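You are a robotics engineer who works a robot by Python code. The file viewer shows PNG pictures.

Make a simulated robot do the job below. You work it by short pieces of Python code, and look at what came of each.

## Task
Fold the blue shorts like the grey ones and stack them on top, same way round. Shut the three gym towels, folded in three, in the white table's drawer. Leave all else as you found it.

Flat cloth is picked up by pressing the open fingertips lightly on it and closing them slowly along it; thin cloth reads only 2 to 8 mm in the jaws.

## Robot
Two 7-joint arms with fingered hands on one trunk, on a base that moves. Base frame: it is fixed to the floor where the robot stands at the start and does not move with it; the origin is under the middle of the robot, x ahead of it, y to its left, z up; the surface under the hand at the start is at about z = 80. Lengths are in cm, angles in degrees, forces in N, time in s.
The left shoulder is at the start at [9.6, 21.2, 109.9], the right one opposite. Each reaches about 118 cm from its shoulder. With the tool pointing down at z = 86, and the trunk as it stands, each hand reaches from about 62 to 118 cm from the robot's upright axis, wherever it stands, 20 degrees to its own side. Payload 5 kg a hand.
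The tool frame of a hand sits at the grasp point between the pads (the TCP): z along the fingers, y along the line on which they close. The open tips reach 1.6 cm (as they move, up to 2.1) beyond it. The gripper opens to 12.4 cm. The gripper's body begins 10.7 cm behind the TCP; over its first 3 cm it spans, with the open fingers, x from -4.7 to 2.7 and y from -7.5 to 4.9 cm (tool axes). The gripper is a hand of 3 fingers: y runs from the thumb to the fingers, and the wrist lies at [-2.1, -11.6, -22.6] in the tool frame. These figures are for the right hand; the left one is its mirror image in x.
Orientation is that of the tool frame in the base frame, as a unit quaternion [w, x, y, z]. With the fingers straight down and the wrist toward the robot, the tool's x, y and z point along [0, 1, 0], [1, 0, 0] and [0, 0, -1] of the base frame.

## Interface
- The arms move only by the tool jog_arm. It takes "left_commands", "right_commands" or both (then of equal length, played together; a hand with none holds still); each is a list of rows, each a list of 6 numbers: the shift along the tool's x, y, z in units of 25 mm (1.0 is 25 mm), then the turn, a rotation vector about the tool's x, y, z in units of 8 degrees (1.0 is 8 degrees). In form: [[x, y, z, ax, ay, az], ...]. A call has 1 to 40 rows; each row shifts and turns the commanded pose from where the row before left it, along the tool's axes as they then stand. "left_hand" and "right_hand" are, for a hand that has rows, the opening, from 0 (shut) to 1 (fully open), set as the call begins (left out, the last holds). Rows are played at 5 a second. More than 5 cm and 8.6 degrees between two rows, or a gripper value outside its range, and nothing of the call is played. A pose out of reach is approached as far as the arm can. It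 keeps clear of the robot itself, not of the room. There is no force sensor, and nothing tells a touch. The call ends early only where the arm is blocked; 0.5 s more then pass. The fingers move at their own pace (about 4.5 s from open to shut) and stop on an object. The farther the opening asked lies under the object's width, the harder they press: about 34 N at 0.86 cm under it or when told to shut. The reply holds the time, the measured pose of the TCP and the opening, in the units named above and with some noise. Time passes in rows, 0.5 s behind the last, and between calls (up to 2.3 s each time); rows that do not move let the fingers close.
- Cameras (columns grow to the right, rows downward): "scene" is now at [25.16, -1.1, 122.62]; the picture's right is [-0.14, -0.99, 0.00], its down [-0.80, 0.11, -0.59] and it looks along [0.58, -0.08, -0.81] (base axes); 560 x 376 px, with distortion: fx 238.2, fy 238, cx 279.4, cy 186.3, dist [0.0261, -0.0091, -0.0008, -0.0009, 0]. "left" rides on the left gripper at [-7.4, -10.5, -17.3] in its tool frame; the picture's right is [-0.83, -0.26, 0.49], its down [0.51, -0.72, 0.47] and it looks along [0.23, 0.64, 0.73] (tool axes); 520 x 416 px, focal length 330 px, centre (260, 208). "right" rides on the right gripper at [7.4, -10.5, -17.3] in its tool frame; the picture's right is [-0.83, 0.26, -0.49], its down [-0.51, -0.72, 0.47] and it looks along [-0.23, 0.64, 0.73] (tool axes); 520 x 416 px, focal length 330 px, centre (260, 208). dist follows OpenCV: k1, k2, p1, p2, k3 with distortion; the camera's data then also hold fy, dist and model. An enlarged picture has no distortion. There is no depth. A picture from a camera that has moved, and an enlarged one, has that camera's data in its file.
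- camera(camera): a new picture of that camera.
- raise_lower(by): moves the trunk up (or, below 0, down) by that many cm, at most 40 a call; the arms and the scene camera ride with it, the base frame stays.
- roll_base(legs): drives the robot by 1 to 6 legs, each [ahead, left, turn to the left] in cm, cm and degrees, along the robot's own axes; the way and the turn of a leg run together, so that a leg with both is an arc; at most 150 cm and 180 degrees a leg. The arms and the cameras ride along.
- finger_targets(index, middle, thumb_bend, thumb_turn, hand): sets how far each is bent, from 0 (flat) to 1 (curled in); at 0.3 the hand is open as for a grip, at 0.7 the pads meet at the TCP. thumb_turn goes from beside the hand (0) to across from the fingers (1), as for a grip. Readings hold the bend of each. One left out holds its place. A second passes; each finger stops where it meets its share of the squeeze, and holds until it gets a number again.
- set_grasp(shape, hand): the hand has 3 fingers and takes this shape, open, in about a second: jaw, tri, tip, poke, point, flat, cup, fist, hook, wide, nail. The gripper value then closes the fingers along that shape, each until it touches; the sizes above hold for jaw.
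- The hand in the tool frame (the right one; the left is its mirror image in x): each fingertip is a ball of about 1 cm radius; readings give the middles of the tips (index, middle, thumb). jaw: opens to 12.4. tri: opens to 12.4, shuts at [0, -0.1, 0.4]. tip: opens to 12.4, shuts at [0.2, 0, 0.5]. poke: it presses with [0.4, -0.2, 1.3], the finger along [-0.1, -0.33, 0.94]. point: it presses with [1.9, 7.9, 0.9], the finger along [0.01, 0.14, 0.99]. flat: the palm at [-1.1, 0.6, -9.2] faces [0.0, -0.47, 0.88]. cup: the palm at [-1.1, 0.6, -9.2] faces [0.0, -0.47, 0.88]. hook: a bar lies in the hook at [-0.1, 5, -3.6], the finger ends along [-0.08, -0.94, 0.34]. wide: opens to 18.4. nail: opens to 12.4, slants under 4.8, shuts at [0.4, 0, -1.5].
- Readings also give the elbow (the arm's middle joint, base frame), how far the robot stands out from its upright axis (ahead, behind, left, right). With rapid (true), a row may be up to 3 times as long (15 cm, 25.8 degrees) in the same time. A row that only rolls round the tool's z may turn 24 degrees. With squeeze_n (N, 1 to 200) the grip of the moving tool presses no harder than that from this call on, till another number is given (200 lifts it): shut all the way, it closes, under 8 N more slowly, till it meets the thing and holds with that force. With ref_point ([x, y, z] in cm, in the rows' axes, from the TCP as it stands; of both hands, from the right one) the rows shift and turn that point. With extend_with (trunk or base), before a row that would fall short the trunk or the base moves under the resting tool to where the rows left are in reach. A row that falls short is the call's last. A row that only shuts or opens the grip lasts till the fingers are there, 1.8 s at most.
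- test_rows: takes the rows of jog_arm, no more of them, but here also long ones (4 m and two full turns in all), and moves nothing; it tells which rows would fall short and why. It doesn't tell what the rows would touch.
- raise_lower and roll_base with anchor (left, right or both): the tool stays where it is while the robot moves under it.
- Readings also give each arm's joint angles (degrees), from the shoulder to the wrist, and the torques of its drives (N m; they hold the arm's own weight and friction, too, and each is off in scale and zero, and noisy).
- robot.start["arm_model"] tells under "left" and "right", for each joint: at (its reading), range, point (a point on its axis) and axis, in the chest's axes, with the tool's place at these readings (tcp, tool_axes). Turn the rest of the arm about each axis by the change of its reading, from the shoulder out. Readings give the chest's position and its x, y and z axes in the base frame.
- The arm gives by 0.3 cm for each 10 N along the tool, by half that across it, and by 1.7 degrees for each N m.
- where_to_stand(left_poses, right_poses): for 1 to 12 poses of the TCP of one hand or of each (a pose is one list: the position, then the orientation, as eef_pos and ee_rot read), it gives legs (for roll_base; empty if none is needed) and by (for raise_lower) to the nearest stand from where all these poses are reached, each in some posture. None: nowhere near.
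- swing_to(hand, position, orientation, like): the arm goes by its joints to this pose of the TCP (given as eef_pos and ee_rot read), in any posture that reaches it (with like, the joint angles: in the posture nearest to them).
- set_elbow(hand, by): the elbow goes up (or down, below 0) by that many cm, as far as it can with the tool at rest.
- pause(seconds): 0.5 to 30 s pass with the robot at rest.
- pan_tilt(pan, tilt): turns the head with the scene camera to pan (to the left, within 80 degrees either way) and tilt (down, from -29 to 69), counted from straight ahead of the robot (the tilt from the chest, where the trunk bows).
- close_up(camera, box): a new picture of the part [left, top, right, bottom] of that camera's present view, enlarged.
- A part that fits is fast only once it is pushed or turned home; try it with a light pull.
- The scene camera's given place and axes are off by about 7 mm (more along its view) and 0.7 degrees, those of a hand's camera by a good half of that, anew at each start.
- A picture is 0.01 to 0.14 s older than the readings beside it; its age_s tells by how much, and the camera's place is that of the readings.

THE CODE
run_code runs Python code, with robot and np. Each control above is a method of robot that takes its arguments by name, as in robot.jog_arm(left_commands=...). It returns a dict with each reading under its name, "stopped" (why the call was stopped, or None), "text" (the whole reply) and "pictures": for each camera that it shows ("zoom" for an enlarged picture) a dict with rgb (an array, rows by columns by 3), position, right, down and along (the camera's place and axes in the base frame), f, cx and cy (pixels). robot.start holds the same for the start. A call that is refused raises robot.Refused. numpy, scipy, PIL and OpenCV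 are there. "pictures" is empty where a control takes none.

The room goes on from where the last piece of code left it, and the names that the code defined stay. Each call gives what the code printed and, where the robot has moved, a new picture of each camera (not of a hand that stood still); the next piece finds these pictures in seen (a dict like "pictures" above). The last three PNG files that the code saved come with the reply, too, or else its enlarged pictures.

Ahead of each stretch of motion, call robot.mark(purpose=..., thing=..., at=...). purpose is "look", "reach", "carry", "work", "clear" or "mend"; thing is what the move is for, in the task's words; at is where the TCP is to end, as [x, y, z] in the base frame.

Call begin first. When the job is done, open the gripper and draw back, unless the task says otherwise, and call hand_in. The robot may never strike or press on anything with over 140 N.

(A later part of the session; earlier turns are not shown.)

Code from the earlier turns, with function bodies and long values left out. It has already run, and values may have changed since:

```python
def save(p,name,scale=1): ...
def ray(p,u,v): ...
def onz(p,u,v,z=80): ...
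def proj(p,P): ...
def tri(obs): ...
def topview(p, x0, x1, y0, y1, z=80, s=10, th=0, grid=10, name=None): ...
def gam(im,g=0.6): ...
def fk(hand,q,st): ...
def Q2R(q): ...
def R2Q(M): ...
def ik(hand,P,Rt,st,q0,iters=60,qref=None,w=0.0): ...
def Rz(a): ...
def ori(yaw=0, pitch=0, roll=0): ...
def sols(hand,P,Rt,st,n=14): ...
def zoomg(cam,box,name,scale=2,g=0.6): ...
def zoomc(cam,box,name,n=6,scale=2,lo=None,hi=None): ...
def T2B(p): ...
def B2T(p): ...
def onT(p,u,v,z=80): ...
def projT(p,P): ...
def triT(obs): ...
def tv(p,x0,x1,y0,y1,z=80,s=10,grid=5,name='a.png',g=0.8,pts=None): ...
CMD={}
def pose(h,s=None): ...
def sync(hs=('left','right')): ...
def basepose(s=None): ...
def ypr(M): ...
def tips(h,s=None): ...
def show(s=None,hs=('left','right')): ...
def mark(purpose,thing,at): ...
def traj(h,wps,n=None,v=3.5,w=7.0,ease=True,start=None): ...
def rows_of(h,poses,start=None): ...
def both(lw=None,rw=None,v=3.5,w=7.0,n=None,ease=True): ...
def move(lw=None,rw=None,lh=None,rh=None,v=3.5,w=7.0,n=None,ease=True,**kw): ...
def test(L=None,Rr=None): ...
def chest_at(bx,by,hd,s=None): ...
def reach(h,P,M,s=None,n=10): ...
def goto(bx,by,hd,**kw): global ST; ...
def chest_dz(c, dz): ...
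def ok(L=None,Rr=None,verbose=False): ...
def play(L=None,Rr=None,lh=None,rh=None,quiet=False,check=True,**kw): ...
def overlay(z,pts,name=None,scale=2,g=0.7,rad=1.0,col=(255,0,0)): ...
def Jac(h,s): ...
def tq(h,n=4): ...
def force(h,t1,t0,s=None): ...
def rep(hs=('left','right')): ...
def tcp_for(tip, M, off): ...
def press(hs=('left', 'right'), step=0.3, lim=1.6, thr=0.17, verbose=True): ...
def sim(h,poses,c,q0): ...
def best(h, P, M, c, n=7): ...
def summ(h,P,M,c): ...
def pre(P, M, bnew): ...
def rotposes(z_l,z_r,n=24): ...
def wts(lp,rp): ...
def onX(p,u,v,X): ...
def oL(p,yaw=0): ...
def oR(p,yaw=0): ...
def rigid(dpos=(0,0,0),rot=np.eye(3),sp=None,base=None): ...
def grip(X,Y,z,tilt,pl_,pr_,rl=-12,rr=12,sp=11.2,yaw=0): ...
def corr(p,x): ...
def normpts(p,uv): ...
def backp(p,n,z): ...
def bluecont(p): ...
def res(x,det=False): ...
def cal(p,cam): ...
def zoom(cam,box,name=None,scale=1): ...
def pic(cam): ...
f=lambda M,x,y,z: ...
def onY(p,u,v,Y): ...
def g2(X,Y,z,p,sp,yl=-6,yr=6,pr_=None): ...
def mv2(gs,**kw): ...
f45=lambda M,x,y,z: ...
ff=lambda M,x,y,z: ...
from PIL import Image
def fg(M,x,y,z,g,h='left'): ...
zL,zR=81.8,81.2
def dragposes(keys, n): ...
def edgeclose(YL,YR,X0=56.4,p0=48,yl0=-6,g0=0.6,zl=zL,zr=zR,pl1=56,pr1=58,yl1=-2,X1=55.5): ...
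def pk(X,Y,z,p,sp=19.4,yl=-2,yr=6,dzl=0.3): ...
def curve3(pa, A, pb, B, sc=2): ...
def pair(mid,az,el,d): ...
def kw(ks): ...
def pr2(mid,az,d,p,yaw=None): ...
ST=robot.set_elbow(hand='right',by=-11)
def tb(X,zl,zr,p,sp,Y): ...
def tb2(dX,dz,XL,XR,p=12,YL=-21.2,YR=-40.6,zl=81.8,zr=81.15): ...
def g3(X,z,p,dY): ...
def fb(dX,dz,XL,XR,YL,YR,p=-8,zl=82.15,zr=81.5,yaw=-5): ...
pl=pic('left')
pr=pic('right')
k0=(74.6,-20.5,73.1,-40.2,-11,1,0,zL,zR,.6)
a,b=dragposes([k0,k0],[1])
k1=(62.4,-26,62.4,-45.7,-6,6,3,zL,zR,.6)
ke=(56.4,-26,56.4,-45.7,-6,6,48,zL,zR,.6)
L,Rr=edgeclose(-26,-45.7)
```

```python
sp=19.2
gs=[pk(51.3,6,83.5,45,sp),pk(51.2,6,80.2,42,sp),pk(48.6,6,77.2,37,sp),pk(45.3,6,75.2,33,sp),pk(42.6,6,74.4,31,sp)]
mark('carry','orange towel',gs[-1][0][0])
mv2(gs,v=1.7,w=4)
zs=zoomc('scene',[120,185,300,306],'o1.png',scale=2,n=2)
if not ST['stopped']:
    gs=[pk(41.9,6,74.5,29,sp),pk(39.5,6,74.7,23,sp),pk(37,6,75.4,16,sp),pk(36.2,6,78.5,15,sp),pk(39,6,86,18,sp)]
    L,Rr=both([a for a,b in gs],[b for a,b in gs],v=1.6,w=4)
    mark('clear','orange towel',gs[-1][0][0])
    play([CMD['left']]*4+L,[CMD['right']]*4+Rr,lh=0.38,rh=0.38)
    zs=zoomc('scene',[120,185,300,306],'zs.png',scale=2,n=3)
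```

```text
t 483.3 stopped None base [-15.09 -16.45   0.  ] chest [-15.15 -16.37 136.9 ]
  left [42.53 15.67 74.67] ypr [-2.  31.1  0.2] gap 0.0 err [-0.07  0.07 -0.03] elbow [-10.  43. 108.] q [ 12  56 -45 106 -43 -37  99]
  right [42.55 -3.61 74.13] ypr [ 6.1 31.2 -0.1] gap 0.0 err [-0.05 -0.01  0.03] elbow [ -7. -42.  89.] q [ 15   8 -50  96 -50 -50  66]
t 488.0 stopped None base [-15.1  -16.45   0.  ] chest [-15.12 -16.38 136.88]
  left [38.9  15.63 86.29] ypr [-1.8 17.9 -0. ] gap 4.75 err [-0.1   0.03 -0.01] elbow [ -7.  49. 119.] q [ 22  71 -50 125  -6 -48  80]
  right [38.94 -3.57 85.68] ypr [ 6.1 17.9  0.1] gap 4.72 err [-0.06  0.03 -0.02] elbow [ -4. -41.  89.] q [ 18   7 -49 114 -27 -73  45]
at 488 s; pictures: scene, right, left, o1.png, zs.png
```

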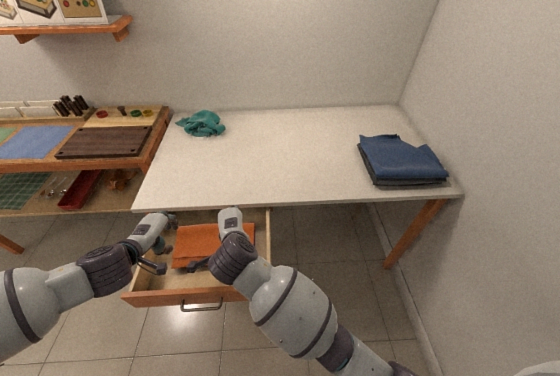

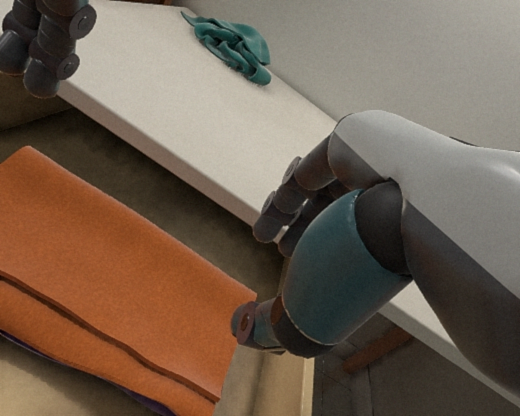

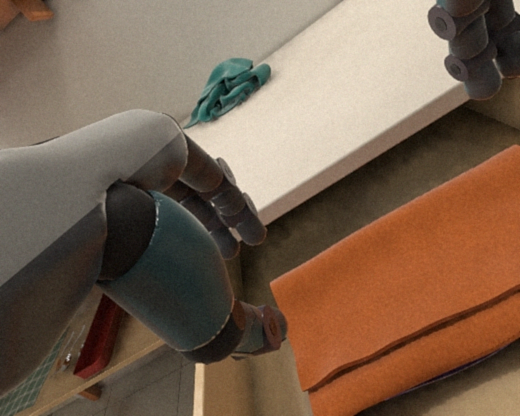

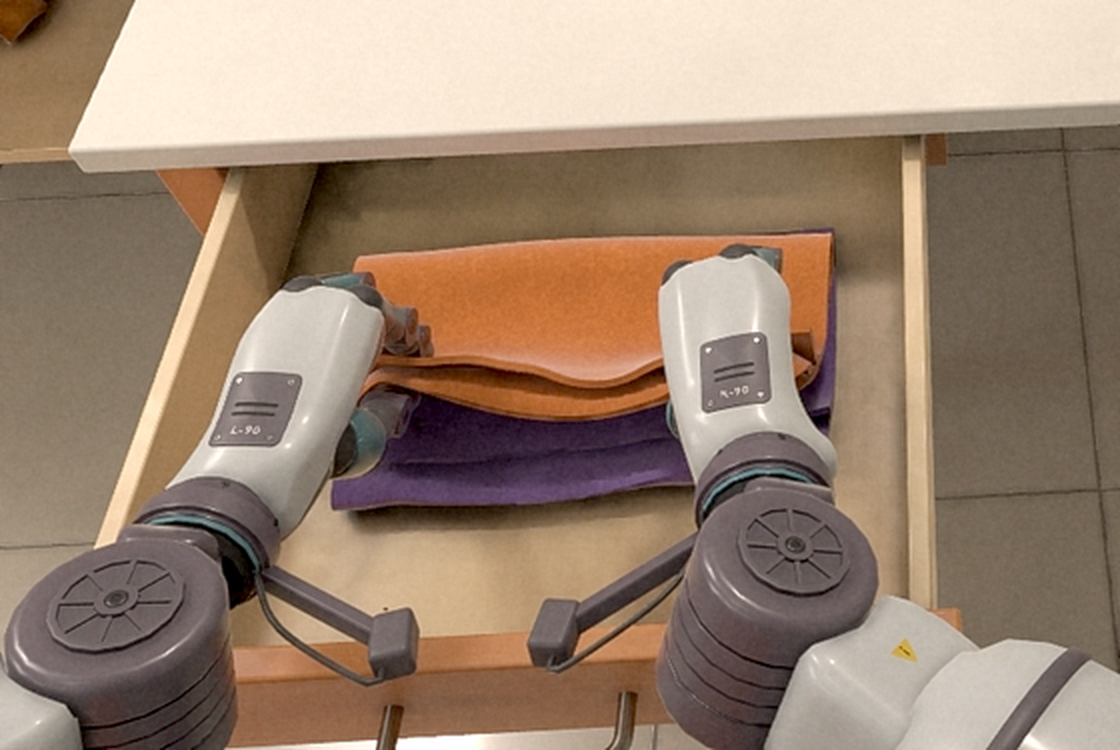

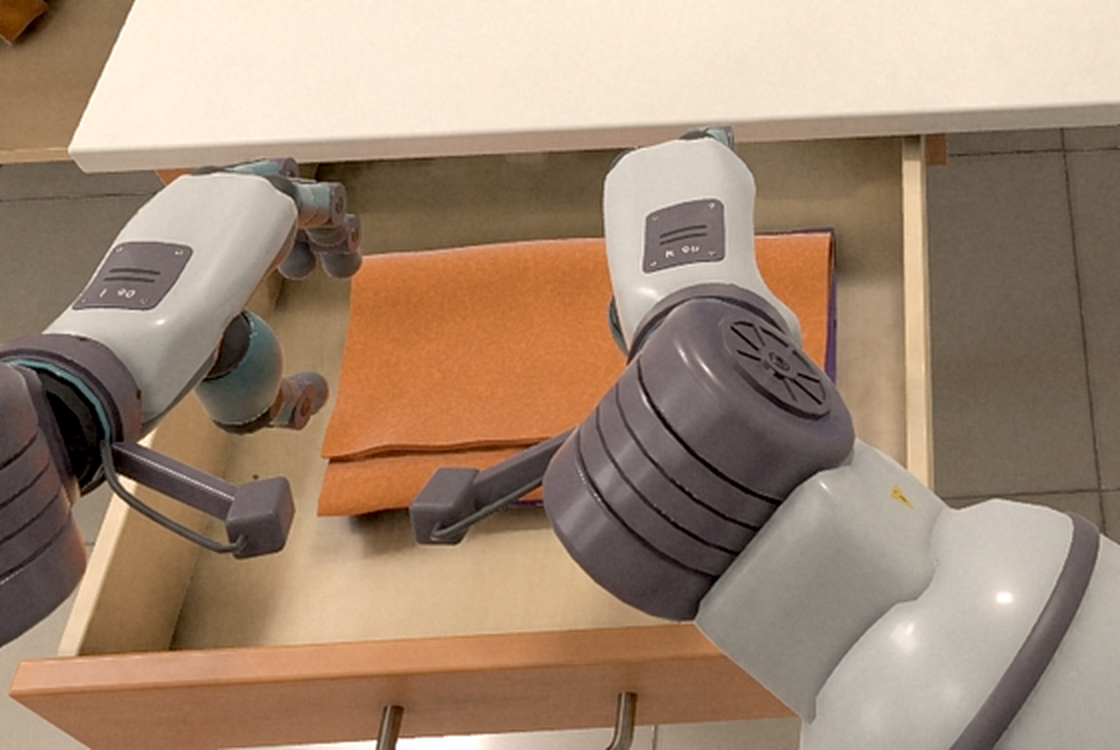

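```python
pl=pic('left');pr=pic('right')
print('far L',triT([(pl,270,282),(pr,27,146)]),triT([(pl,270,282),(zs,355/2,257/2)]))
print('far R',triT([(pl,516,144),(pr,256,294)]),triT([(pr,256,294),(zs,831/2,233/2)]))
print('top edge L',triT([(pl,303,390),(zs,323/2,457/2)]))
g1=zoomc('scene',[170,100,235,144],'o1.png',scale=2,n=10)
g2_=zoomc('left',[180,48,280,128],'o2.png',scale=2,n=6)
g3_=zoomc('right',[175,5,285,93],'o3.png',scale=2,n=6)
```

```text
far L (array([48.61, 19.25, 75.88]), array([0.31, 0.31])) (array([51.06, 20.18, 74.03]), array([0.02, 0.02]))
far R (array([50.51, -8.29, 73.89]), array([0.26, 0.26])) (array([52.68, -9.26, 71.41]), array([0.09, 0.09]))
top edge L (array([37.07, 18.43, 75.53]), array([0.17, 0.17]))
at 488 s; pictures: o1.png, o2.png, o3.png
```

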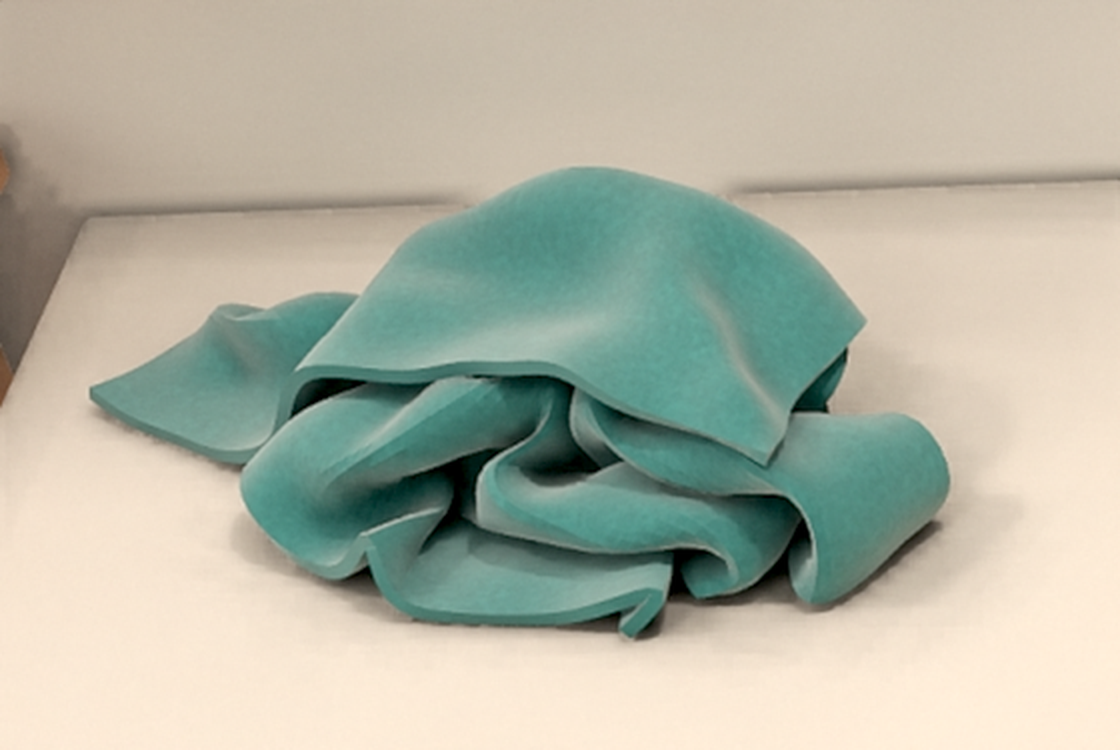

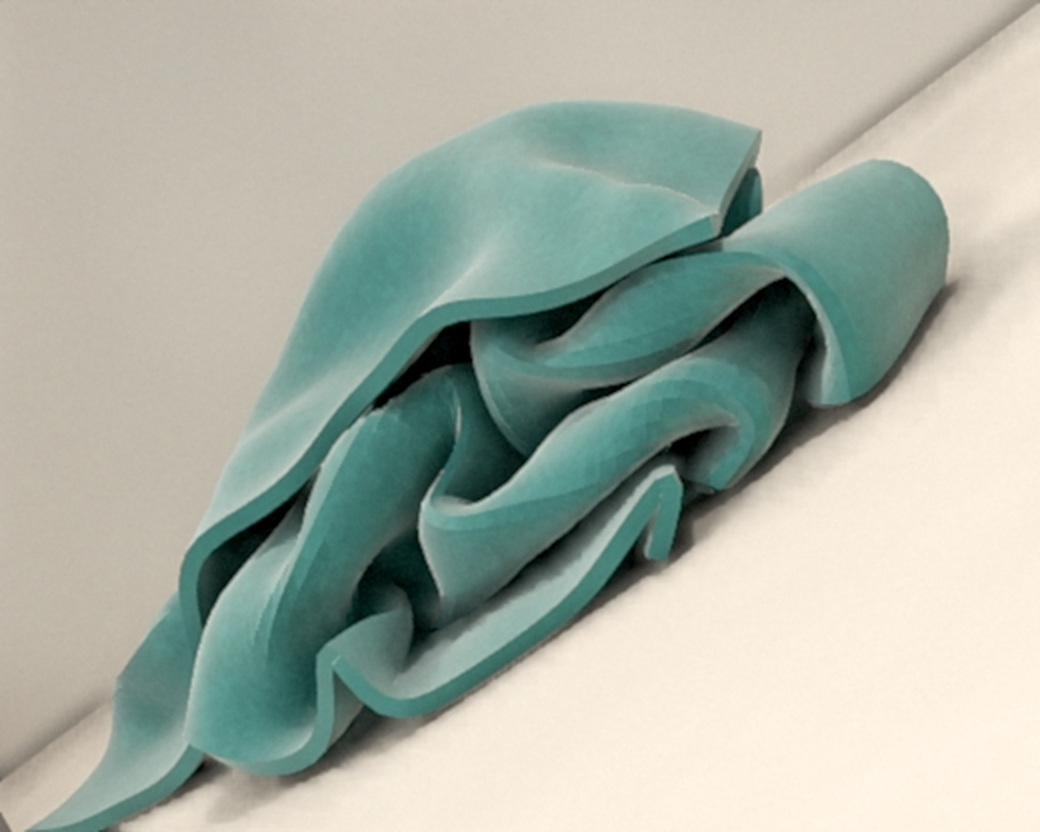

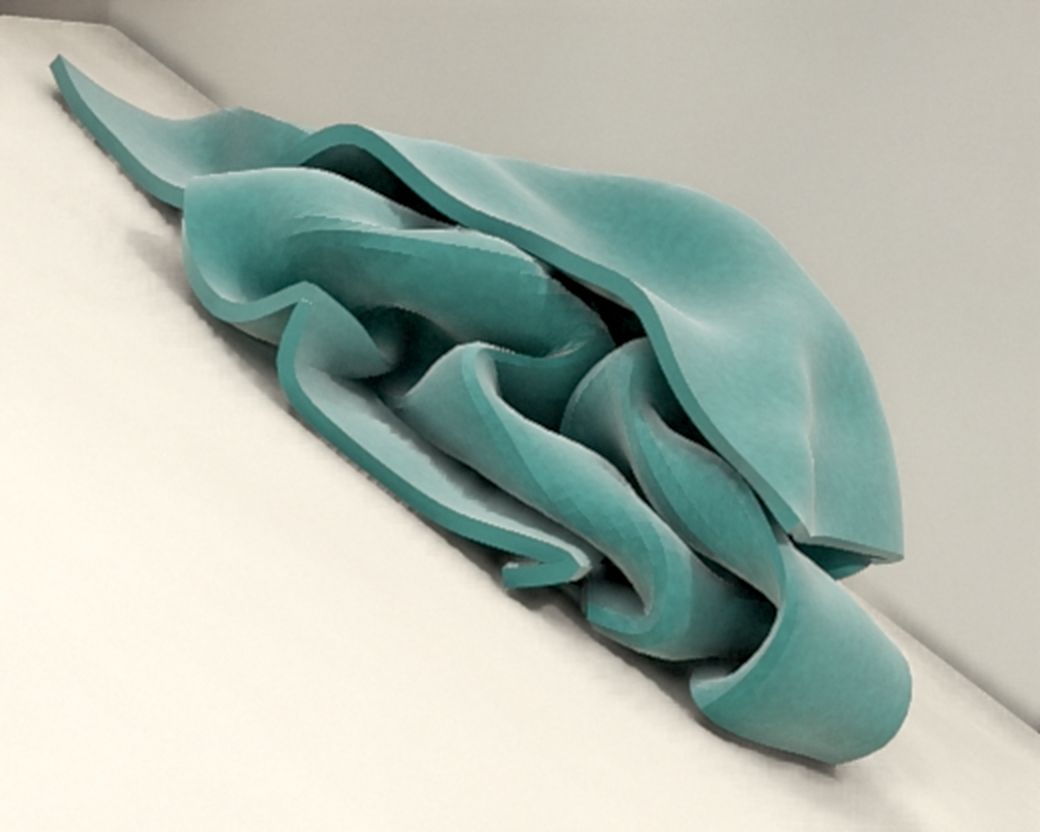

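```python
def t3(a,b,c): 
    v=[(p,q[0]/2,q[1]/2) for p,q in ((g1,a),(g2_,b),(g3_,c)) if q];r=triT(v);return r[0].round(1),r[1]
print('E',t3((768,463),(718,225),(800,535)))
print('E2',t3((866,320),(761,131),(903,557)))
print('F',t3((90,392),None,(55,60)))
print('top',t3((580,168),(560,102),None))
print('edge mid',t3((555,367),(435,310),(635,285)))
print('edge L',t3((297,372),(190,550),(345,128)))
print('G',t3((630,637),(655,558),(508,575)))
def chest_low(bx,by,hd,dz):
    k=-dz/25.85;p=np.radians(10.5+25*k);M=Rz(hd+9.2)
    ax=np.array([[np.cos(p),0,-np.sin(p)],[0,1,0],[np.sin(p),0,np.cos(p)]])
    return {'chest position':T2B([bx,by,0])+M@np.array([8.3*k,0,136.9+dz]),'chest axes':(M@ax.T).T}
for b,dz in [((-2,-14,6),-14),((-2,-14,6),-22),((-2,-14,12),-22),((-1,-17,-6),-22),((-2,-12,4),-26)]:
    c=chest_low(*b,dz);print(b,dz)
    for h,P,M in [('left',(106,18,85),ori(5,35,0)),('left',(86,-16,85),ori(-10,20,0)),('left',(90,-4,82),ori(-30,2,0)),('left',(68,8,86),ori(-10,2,0)),('right',(68,-18,82),ori(5,2,0))]:
        print('  ',h,P,summ(h,np.array(P,float),M,c))
```

```text
E (array([101.5,   9.9,  84.9]), array([0.33, 0.12, 0.28]))
E2 (array([109.6,   8.1,  84.5]), array([0.42, 0.13, 0.4 ]))
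F (array([113.3,  33.8,  80.7]), array([0.46, 0.46]))
top (array([109.5,  13.3,  88.8]), array([2.03, 2.03]))
edge mid (array([104.3,  16.3,  86.5]), array([0.46, 0.12, 0.55]))
edge L (array([106.8,  24.5,  85.1]), array([0.31, 0.26, 0.55]))
G (array([99.4, 14.8, 80.5]), array([0.49, 0.12, 0.41]))
(-2, -14, 6) -14
   left (106, 18, 85) [39. 16. 93.]..[39. 22. 96.] q[ 75  13 -26  52   5 -27  24]
   left (86, -16, 85) [31.  6. 84.]..[35. 16. 88.] q[ 63   5 -39  88   4 -63  28]
   left (90, -4, 82) [39. 14. 92.]..[40. 20. 96.] q[ 76  12 -38  68  42 -67  -6]
   left (68, 8, 86) [22. 23. 81.]..[24. 37. 91.] q[ 54  31 -28 114  31 -85  22]
   right (68, -18, 82) [ 25. -40.  78.]..[ 32. -54.  87.] q[ 48  24 -30 117  12 -93  37]
(-2, -14, 6) -22
   left (106, 18, 85) [41. 18. 84.]..[41. 25. 87.] q[ 82  16 -25  65   8 -38  22]
   left (86, -16, 85) [35.  6. 77.]..[39. 16. 82.] q[ 74   5 -38  95   6 -73  27]
   left (90, -4, 82) [42. 15. 85.]..[43. 22. 89.] q[ 85  13 -35  77  41 -76  -3]
   left (68, 8, 86) [29. 22. 75.]..[28. 37. 84.] q[ 66  30 -24 120  34 -96  24]
   right (68, -18, 82) [ 31. -38.  71.]..[ 37. -53.  80.] q[  61   23  -28  124   15 -104   37]
(-2, -14, 12) -22
   left (106, 18, 85) [40. 17. 86.]..[40. 24. 89.] q[ 85   9 -28  59   8 -36  21]
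   left (86, -16, 85) [34.  5. 78.]..[38. 15. 82.] q[ 75  -1 -41  91   6 -71  26]
   left (90, -4, 82) [41. 14. 86.]..[42. 20. 90.] q[ 87   5 -38  71  40 -75  -5]
   left (68, 8, 86) [28. 21. 75.]..[28. 35. 83.] q[ 69  23 -29 117  32 -96  21]
   right (68, -18, 82) [ 32. -38.  71.]..[ 39. -55.  82.] q[  57   29  -22  127   17 -104   39]
(-1, -17, -6) -22
   left (106, 18, 85) [42. 17. 81.]..[41. 27. 86.] q[ 72  32 -15  76  12 -41  24]
   left (86, -16, 85) [37.  5. 75.]..[42. 18. 81.] q[ 67  20 -28 107   9 -77  29]
   left (90, -4, 82) [44. 14. 82.]..[44. 24. 88.] q[ 77  30 -27  88  45 -78   1]
   left (68, 8, 86) [29. 21. 74.]..[28. 43. 93.] q[ 51  48  -9 127  43 -91  29]
   right (68, -18, 82) [ 30. -38.  72.]..[ 36. -51.  78.] q[  65    9  -39  117    9 -103   33]
(-2, -12, 4) -26
   left (106, 18, 85) [43. 19. 80.]..[42. 27. 83.] q[ 85  18 -23  72   7 -45  23]
   left (86, -16, 85) [38.  6. 74.]..[42. 17. 79.] q[ 79   5 -36  99   6 -79  28]
   left (90, -4, 82) [44. 15. 81.]..[45. 23. 85.] q[ 89  14 -33  82  40 -82   0]
   left (68, 8, 86) [33. 22. 72.]..[33. 38. 81.] q[  72   29  -22  124   35 -103   26]
   right (68, -18, 82) [ 34. -36.  69.]..[ 39. -52.  77.] q[  68   22  -27  126   18 -108   36]
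at 488 s; pictures: none, as the robot has not moved
```

```python
BG=(0,-14,-8)
c=chest_at(*BG);print(summ('left',np.array((107.4,16.3,87.5)),ori(0,50,0),c))
Pl,Ml=pre((90,15,93),ori(0,45,0),BG);Pr,Mr=pre((70,-30,96),ori(8,10,0),BG);print(Pl,Pr)
lw=[((50,20,93),ori(2,28,0)),(Pl,Ml)];rw=[((44,-9,92.5),ori(10,15,0)),(Pr,Mr)]
mark('reach','green towel',(90,15,93))
move(lw,rw,lh=0.3,rh=0.29,v=3.8)
if not ST['stopped']: goto(*BG)
g4=zoomc('left',[180,100,420,292],'o2.png',scale=2,n=4)
```

```text
[ 40.  12. 105.]..[ 40.  16. 106.] q[ 53  15   0  35 -17   9  28]
[69.98 24.8  93.  ] [ 56.44 -22.55  96.  ]
t 490.8 stopped None base [-15.09 -16.45   0.  ] chest [-15.18 -16.37 136.94]
  left [69.93 24.77 93.03] ypr [ 8.  45.  -0.3] gap 3.64 err [-0.05 -0.03  0.03] elbow [  5.  38. 107.] q [ 37  47 -39  87 -31 -31  88]
  right [ 56.43 -22.56  96.1 ] ypr [16.  10.1 -0.1] gap 3.48 err [-0.01 -0.01  0.1 ] elbow [ 11. -55.  99.] q [ 40  24 -34 108  19 -74  26]
t 492.8 stopped None base [ -0.51 -14.11  -7.9 ] chest [ -0.52 -13.86 136.94]
  left [89.56 14.94 93.15] ypr [ 0.1 45.  -0.3] gap 3.64 err [0. 0. 0.] elbow [ 27.  38. 107.] q [ 37  47 -39  87 -31 -31  88]
  right [ 69.53 -30.    96.18] ypr [ 8.  10.2 -0.2] gap 3.48 err [0. 0. 0.] elbow [ 20. -56.  99.] q [ 40  24 -34 109  19 -74  26]
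at 493 s; pictures: scene, right, left, o2.png
```

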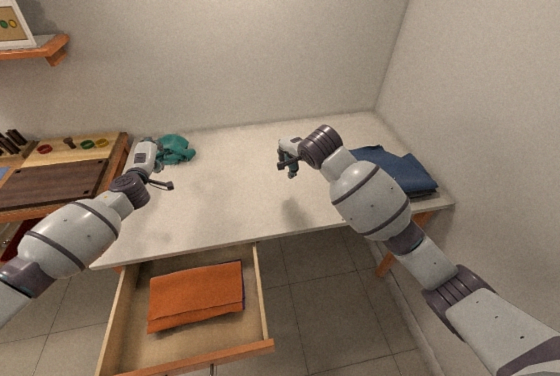

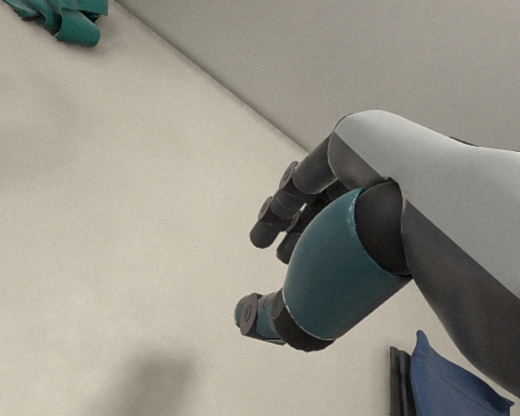

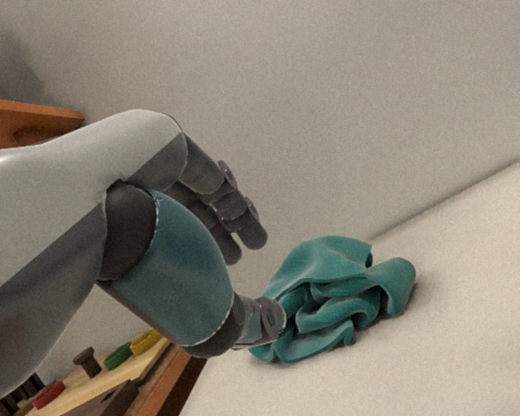

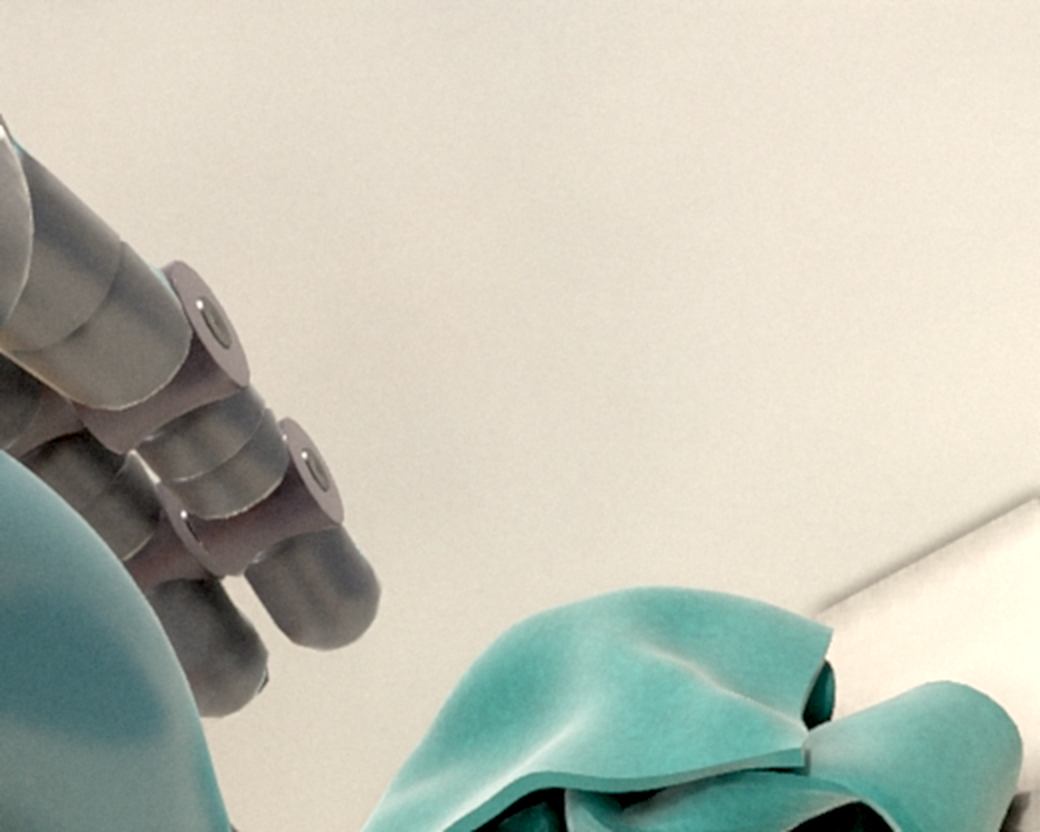

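```python
g4=zoomc('left',[250,225,425,365],'o2.png',scale=2,n=5)
g5=zoomc('scene',[135,125,205,172],'o1.png',scale=2,n=8)
zs=zoomc('scene',[110,240,280,354],'zs.png',scale=2,n=3)
```

```text
at 493 s; pictures: o2.png, o1.png, zs.png
```

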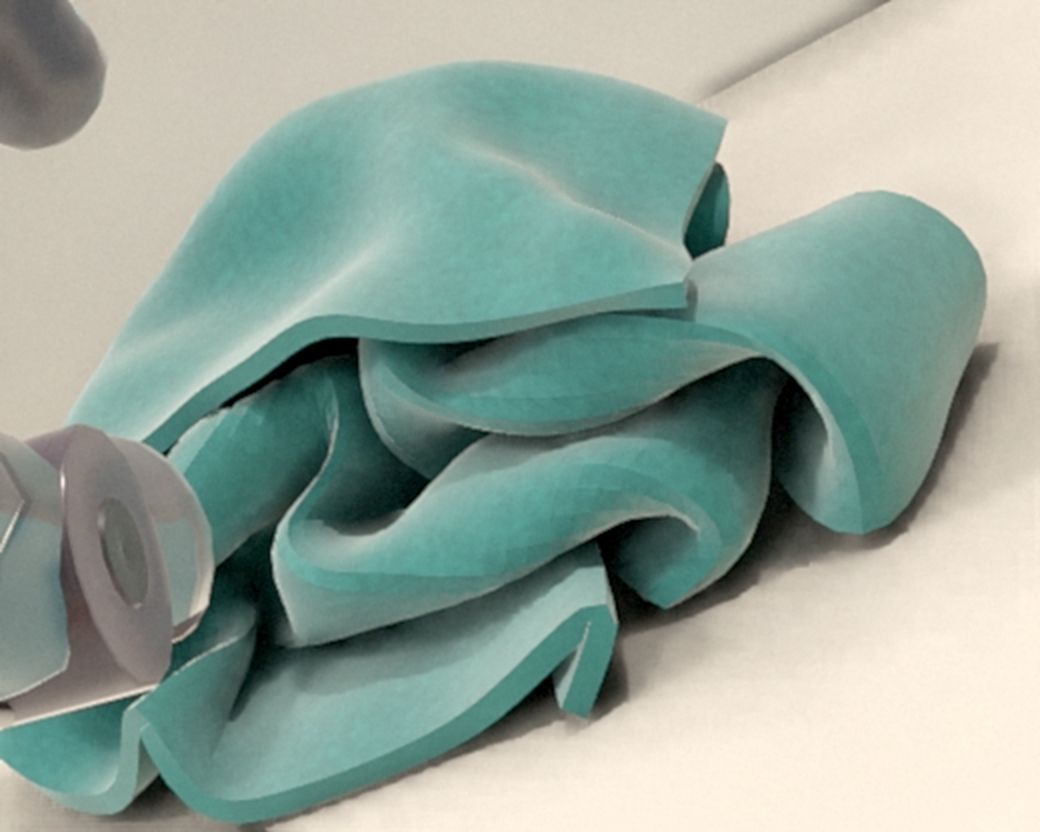

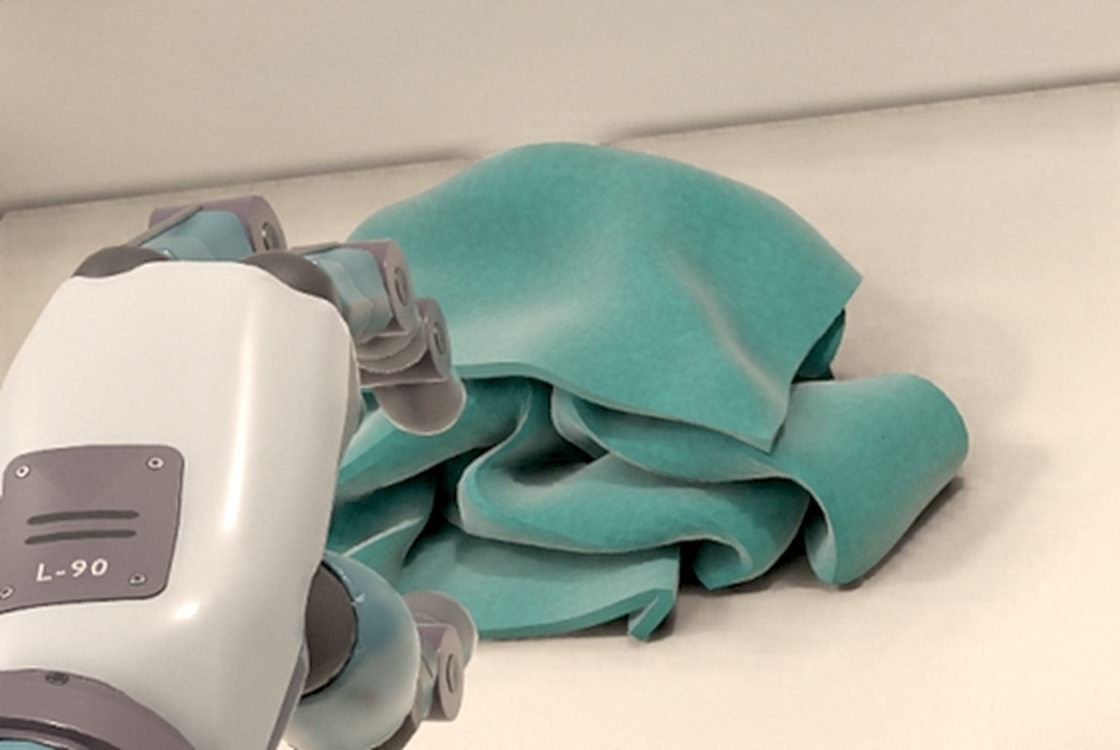

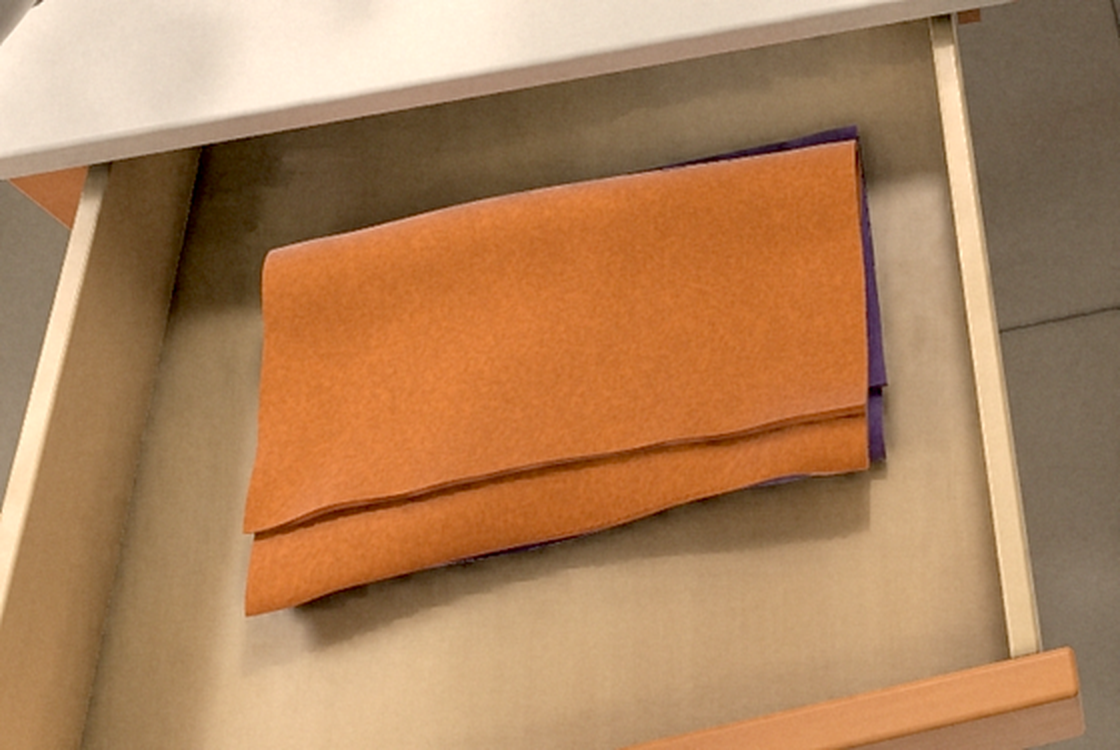

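```python
zs2=zs
def t2(a,b): r=triT([(g4,a[0]/2,a[1]/2),(g5,b[0]/2,b[1]/2)]);return r[0].round(1),r[1]
print('E',t2((686,295),(769,446)));print('E2',t2((727,120),(862,277)));print('G',t2((577,713),(641,640)))
print('arch',t2((325,328),(520,370)))
print('edge');curve3(g4,[(200,410),(270,360),(400,331),(470,333),(560,318),(630,303)],g5,[(400,378),(460,372),(520,370),(560,382),(600,402),(660,416),(720,432),(769,446)])
print('fold R top',t2((363,345),(553,392)),'fold L',t2((335,405),(528,410)))
print('roll2 front',t2((540,432),(680,478)))
print('stack',triT([(pl,270,282),(zs2,268/2,252/2)]),triT([(pl,303,390),(zs2,245/2,531/2)]),triT([(pr,256,294),(zs2,853/2,141/2)]),triT([(pr,27,146),(zs2,268/2,252/2)]))
```

```text
E (array([101.1,   9.6,  85.2]), array([0.14, 0.14]))
E2 (array([109.2,   7.7,  84.6]), array([0.17, 0.17]))
G (array([98.4, 14.1, 81.2]), array([0.15, 0.15]))
arch (array([104. ,  15.9,  86.6]), array([0.09, 0.09]))
edge
(200, 410) -> [421. 376.] [105.4  19.1  85.8] 0.01
(270, 360) -> [481. 371.] [104.5  17.1  86.3] 0.02
(400, 331) -> [579. 391.] [103.3  14.5  86.1] 0.0
(470, 333) -> [625. 408.] [102.9  13.4  85.6] 0.0
(560, 318) -> [685. 423.] [102.2  11.8  85.4] 0.02
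(630, 303) -> [726. 434.] [101.5  10.6  85.4] 0.0
fold R top (array([103.4,  15.2,  86.1]), array([0.02, 0.02])) fold L (array([104.1,  16.3,  85.1]), array([0.08, 0.08]))
roll2 front (array([102.3,  12.8,  83.6]), array([0.35, 0.35]))
stack (array([51.44, 20.24, 73.64]), array([0.13, 0.13])) (array([38.49, 19.46, 73.21]), array([0.1, 0.1])) (array([52.32, -9.17, 71.73]), array([0.13, 0.13])) (array([51.86, 21.04, 72.5 ]), array([0.42, 0.42]))
at 493 s; pictures: none, as the robot has not moved
```

```python
M=ori(-3,36,0)
lw=[((100,17,92),ori(-2,40,0)),((106,17.3,90.5),M),((106.6,17.5,86.0),M)]
L=traj('left',lw,v=2.2)
o=sim('left',L,ST,ST['left_joint angles']);print(o[-1][0].round(),o[-1][2][3:].round(),max(x[1] for x in o))
mark('reach','green towel',lw[-1][0])
play(L,None,lh=0.0)
t0={h:np.array(ST[h+'_joint torques']) for h in ('left','right')}
d=press(hs=('left',),step=0.5,lim=2.0,thr=0.12);print(d,tips('left'))
g5=zoomc('scene',[135,120,215,174],'o1.png',scale=2,n=4)
```

```text
[ 62.  29. -48.  35. -19.  -3.  75.] [[ 42.  23. 112.]
 [ 55.  24. 106.]
 [ 84.  21.  97.]
 [ 89.  21.  96.]] 0.011590748059602857
t 495.8 stopped None base [ -0.51 -14.11  -7.9 ] chest [ -0.41 -13.85 136.91]
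  left [106.61  17.53  85.9 ] ypr [-3.2 36.   0.3] gap 0.0 err [ 0.01  0.03 -0.1 ] elbow [ 42.  23. 111.] q [ 62  29 -48  35 -18  -4  73]
left cmd z 85.5 lag -0.06 F [ 4.2  0.1 -1.2]
left cmd z 85.0 lag -0.1 F [ 5.8  0.7 -2.4]
left cmd z 84.5 lag -0.01 F [1.5 1.3 0.3]
left cmd z 84.0 lag -0.04 F [ 6.1  1.3 -1.9]
{'left': False} [[107.51  16.41  83.97]
 [107.06  18.86  83.69]
 [106.61  17.49  83.62]]
at 498 s; pictures: scene, left, o1.png
```

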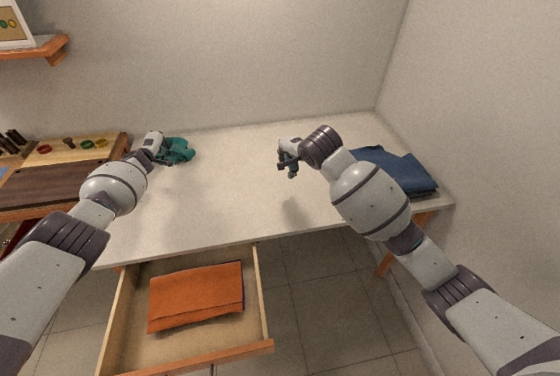

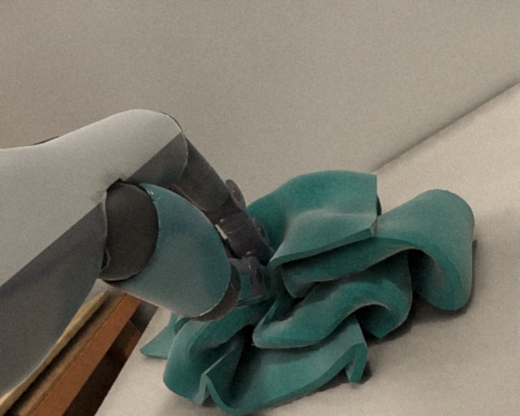

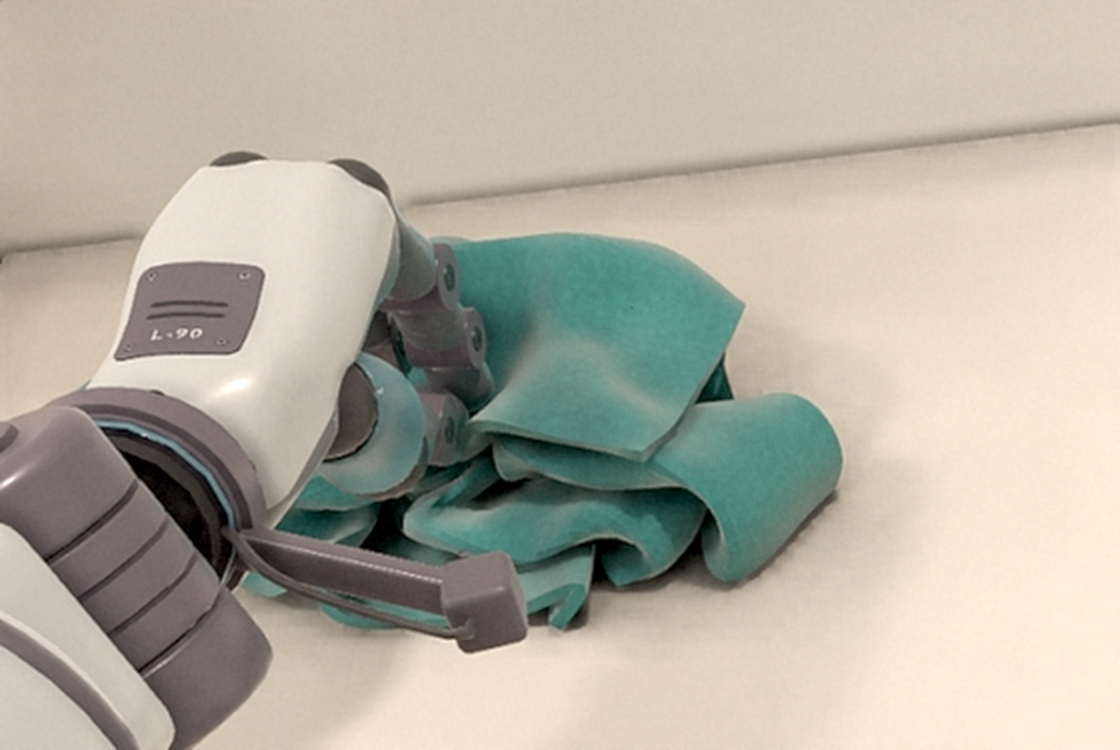

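```python
lw=[((104,14.5,83.5),ori(-3,35,0)),((95,-1,83.5),ori(-6,28,0)),((86.5,-17,83.5),ori(-8,22,0))]
rw=[((66,-46,96),ori(8,8,0))]
L=traj('left',lw,v=2.6);Rr=traj('right',rw,n=len(L)-6)
mark('carry','green towel',lw[-1][0])
play(L,Rr+[Rr[-1]]*6)
g5=zoomc('scene',[190,125,330,219],'o1.png',scale=2,n=3)
```

```text
t 502.2 stopped None base [ -0.51 -14.11  -7.9 ] chest [ -0.43 -13.86 136.94]
  left [ 86.5  -16.96  83.48] ypr [-7.9 22.   0.1] gap 0.0 err [ 0.    0.04 -0.02] elbow [ 39.  21. 106.] q [ 55  27 -63  79  -2 -49  67]
  right [ 66.03 -45.94  95.95] ypr [8.  7.8 0.1] gap 3.48 err [ 0.03  0.06 -0.05] elbow [ 13. -66. 103.] q [ 34  38 -24 110  34 -69  18]
at 502 s; pictures: scene, right, left, o1.png
```

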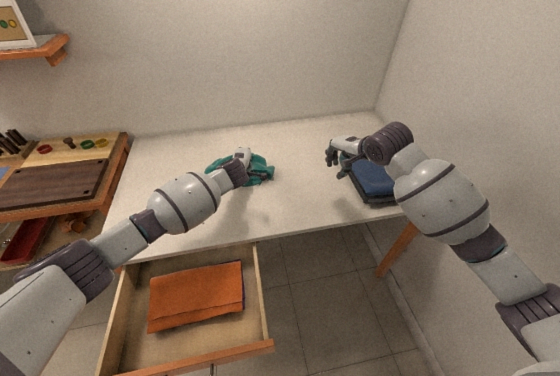

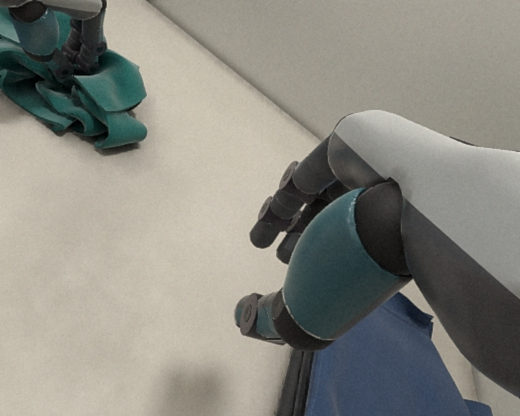

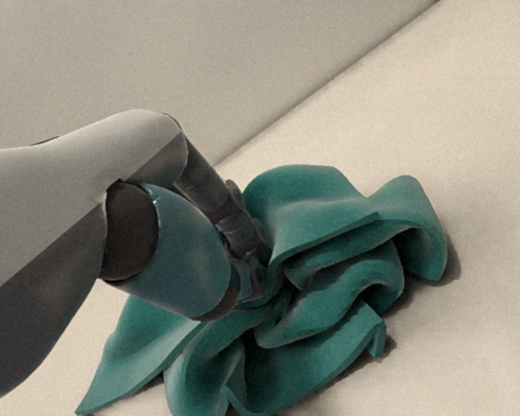

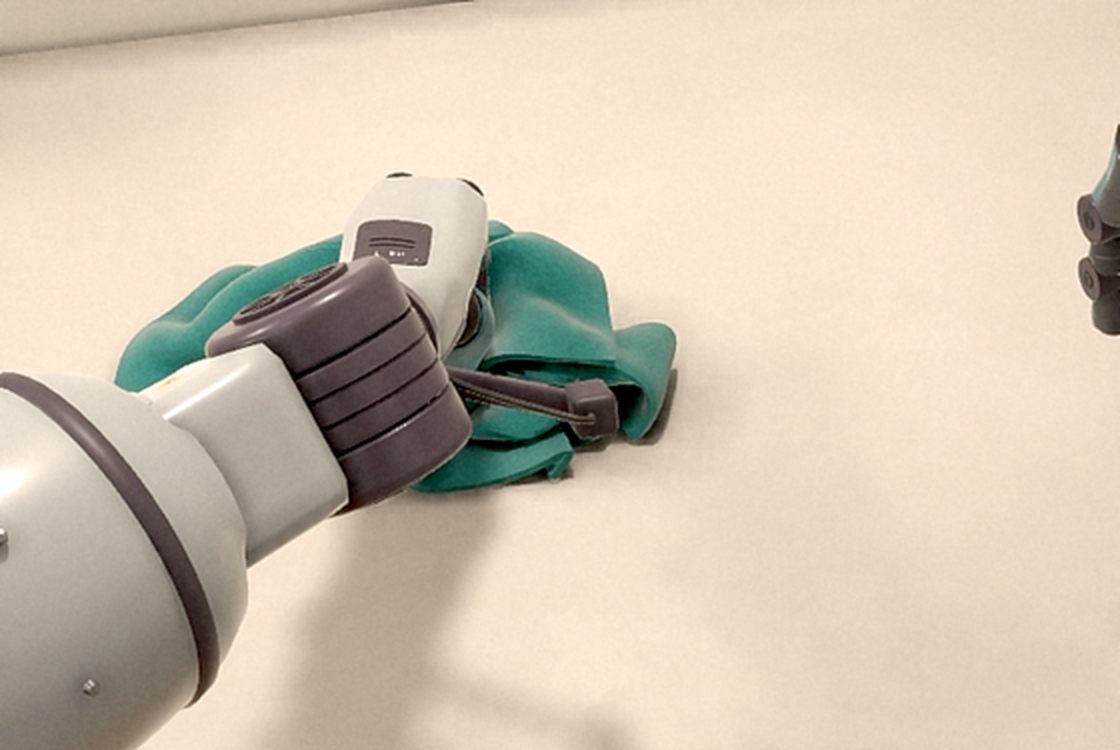

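```python
pl=pic('left');F0=onT(pl,77,414,80.6);print(F0,onT(pl,160,372,80.6),onT(pl,108,335,81))
lw=[((86,-16.5,90),ori(-9,16,0)),((F0[0]-1,F0[1]-6,93),ori(-14,6,0)),((F0[0]+1,F0[1]-1,89.5),ori(-20,2,0))]
mark('reach','green towel',lw[-1][0])
move(lw,None,lh=0.29,v=2.6)
pl=pic('left')
tv([pl],72,106,-28,8,z=80.6,s=20,grid=2,name='a.png',pts=[t[:2] for t in tips('left')])
g5=zoomc('scene',[190,125,300,199],'o1.png',scale=2,n=4)
```

```text
[88.54  1.99 80.6 ] [87.27 -6.63 80.6 ] [95.49  0.59 81.  ]
t 505.2 stopped None base [ -0.51 -14.11  -7.9 ] chest [ -0.38 -13.87 136.89]
  left [89.55  1.01 89.44] ypr [-19.9   2.   -0.1] gap 3.55 err [ 0.02  0.02 -0.06] elbow [ 41.  30. 117.] q [ 67  40 -64  73  52 -48  22]
at 505 s; pictures: scene, left, a.png, o1.png
```

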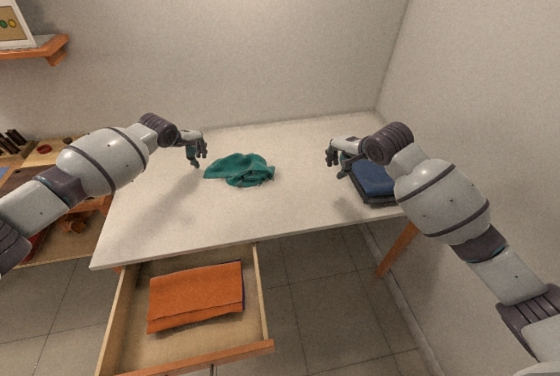

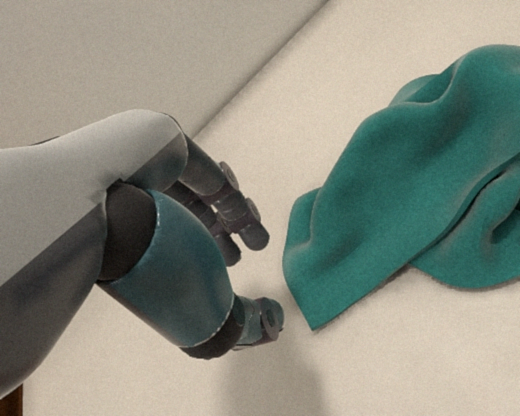

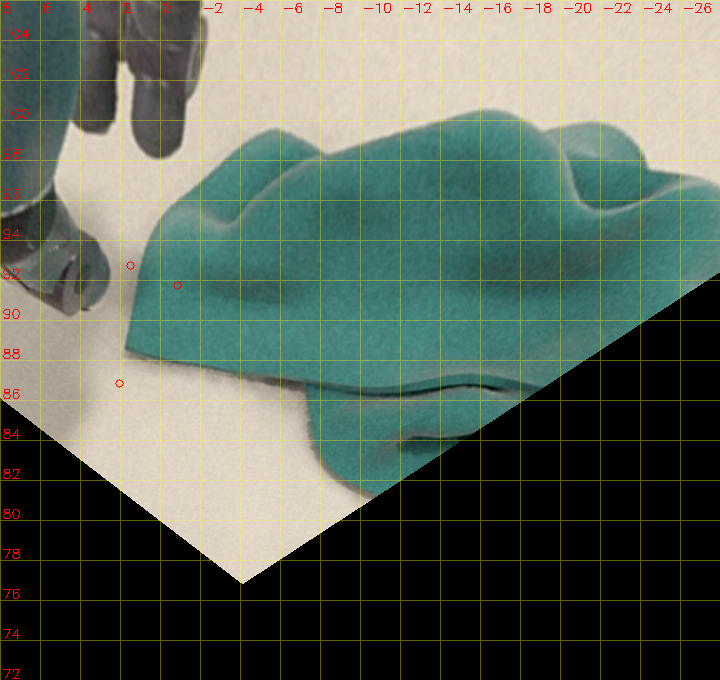

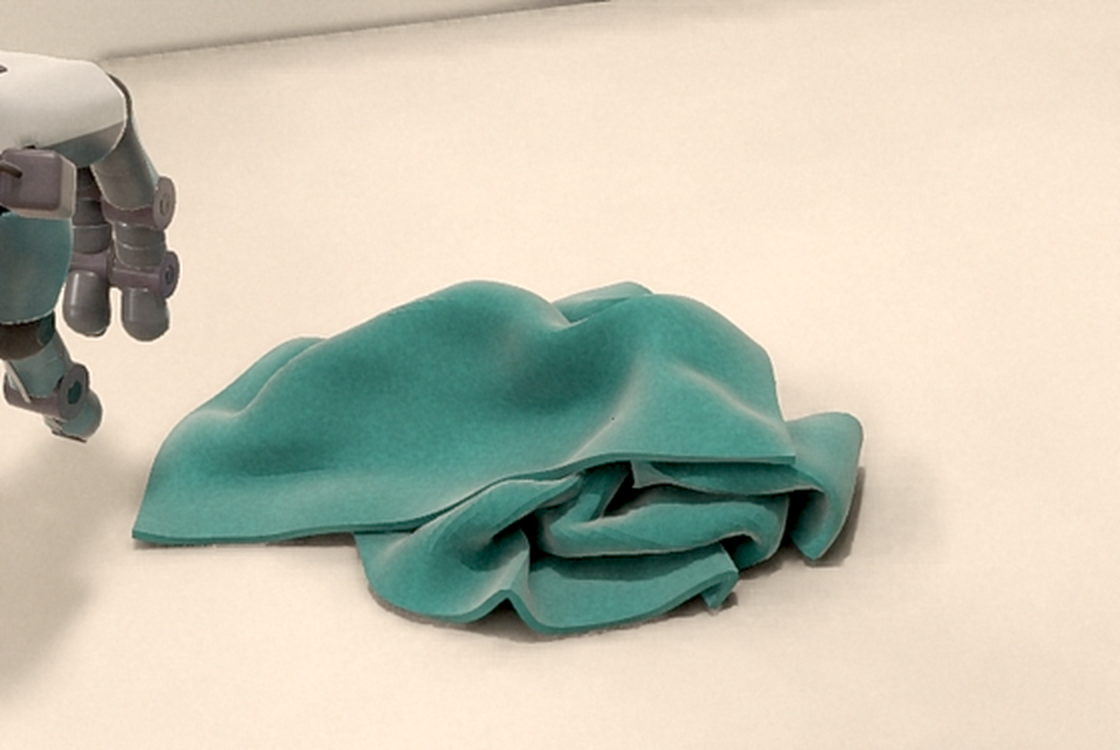

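```python
M=ori(-13,1.8,0)
mark('reach','green towel',(91.5,-1.8,81.8))
move([((91.3,-1.4,86),M),((91.5,-1.8,82.6),M)],None,v=2.0)
t0={h:np.array(ST[h+'_joint torques']) for h in ('left','right')}
d=press(hs=('left',),step=0.3,lim=1.5,thr=0.17);print(d,tips('left'))
Image.fromarray(pic('left')['rgb']).save('o2.png')
if d['left'] and tips('left')[:,2].max()<82.05:
    play([CMD['left']]*7,None,lh=0.0);print(tips('left'))
```

```text
t 506.7 stopped None base [ -0.51 -14.11  -7.9 ] chest [ -0.4  -13.87 136.92]
  left [91.54 -1.82 82.59] ypr [-13.3   1.8   0.2] gap 3.55 err [ 0.04 -0.02 -0.01] elbow [ 43.  25. 114.] q [ 66  33 -66  63  44 -45  30]
left cmd z 82.3 lag -0.02 F [-1.5  0.7  1.7]
left cmd z 82.0 lag 0.11 F [-0.2  0.8  3. ]
left cmd z 81.7 lag 0.33 F [0.3 0.6 8.2]
{'left': True} [[94.01 -3.25 81.67]
 [94.62 -0.96 81.68]
 [88.69 -1.11 81.7 ]]
t 510.3 stopped None base [ -0.51 -14.11  -7.9 ] chest [ -0.51 -13.89 136.94]
  left [91.6  -1.84 82.12] ypr [-13.3   1.9   0.1] gap 0.0 err [ 0.1  -0.04  0.42] elbow [ 43.  25. 113.] q [ 65  32 -66  62  44 -45  30]
[[92.17 -2.89 81.53]
 [92.38 -0.39 81.66]
 [90.   -1.39 81.55]]
at 510 s; pictures: scene, left, o2.png
```

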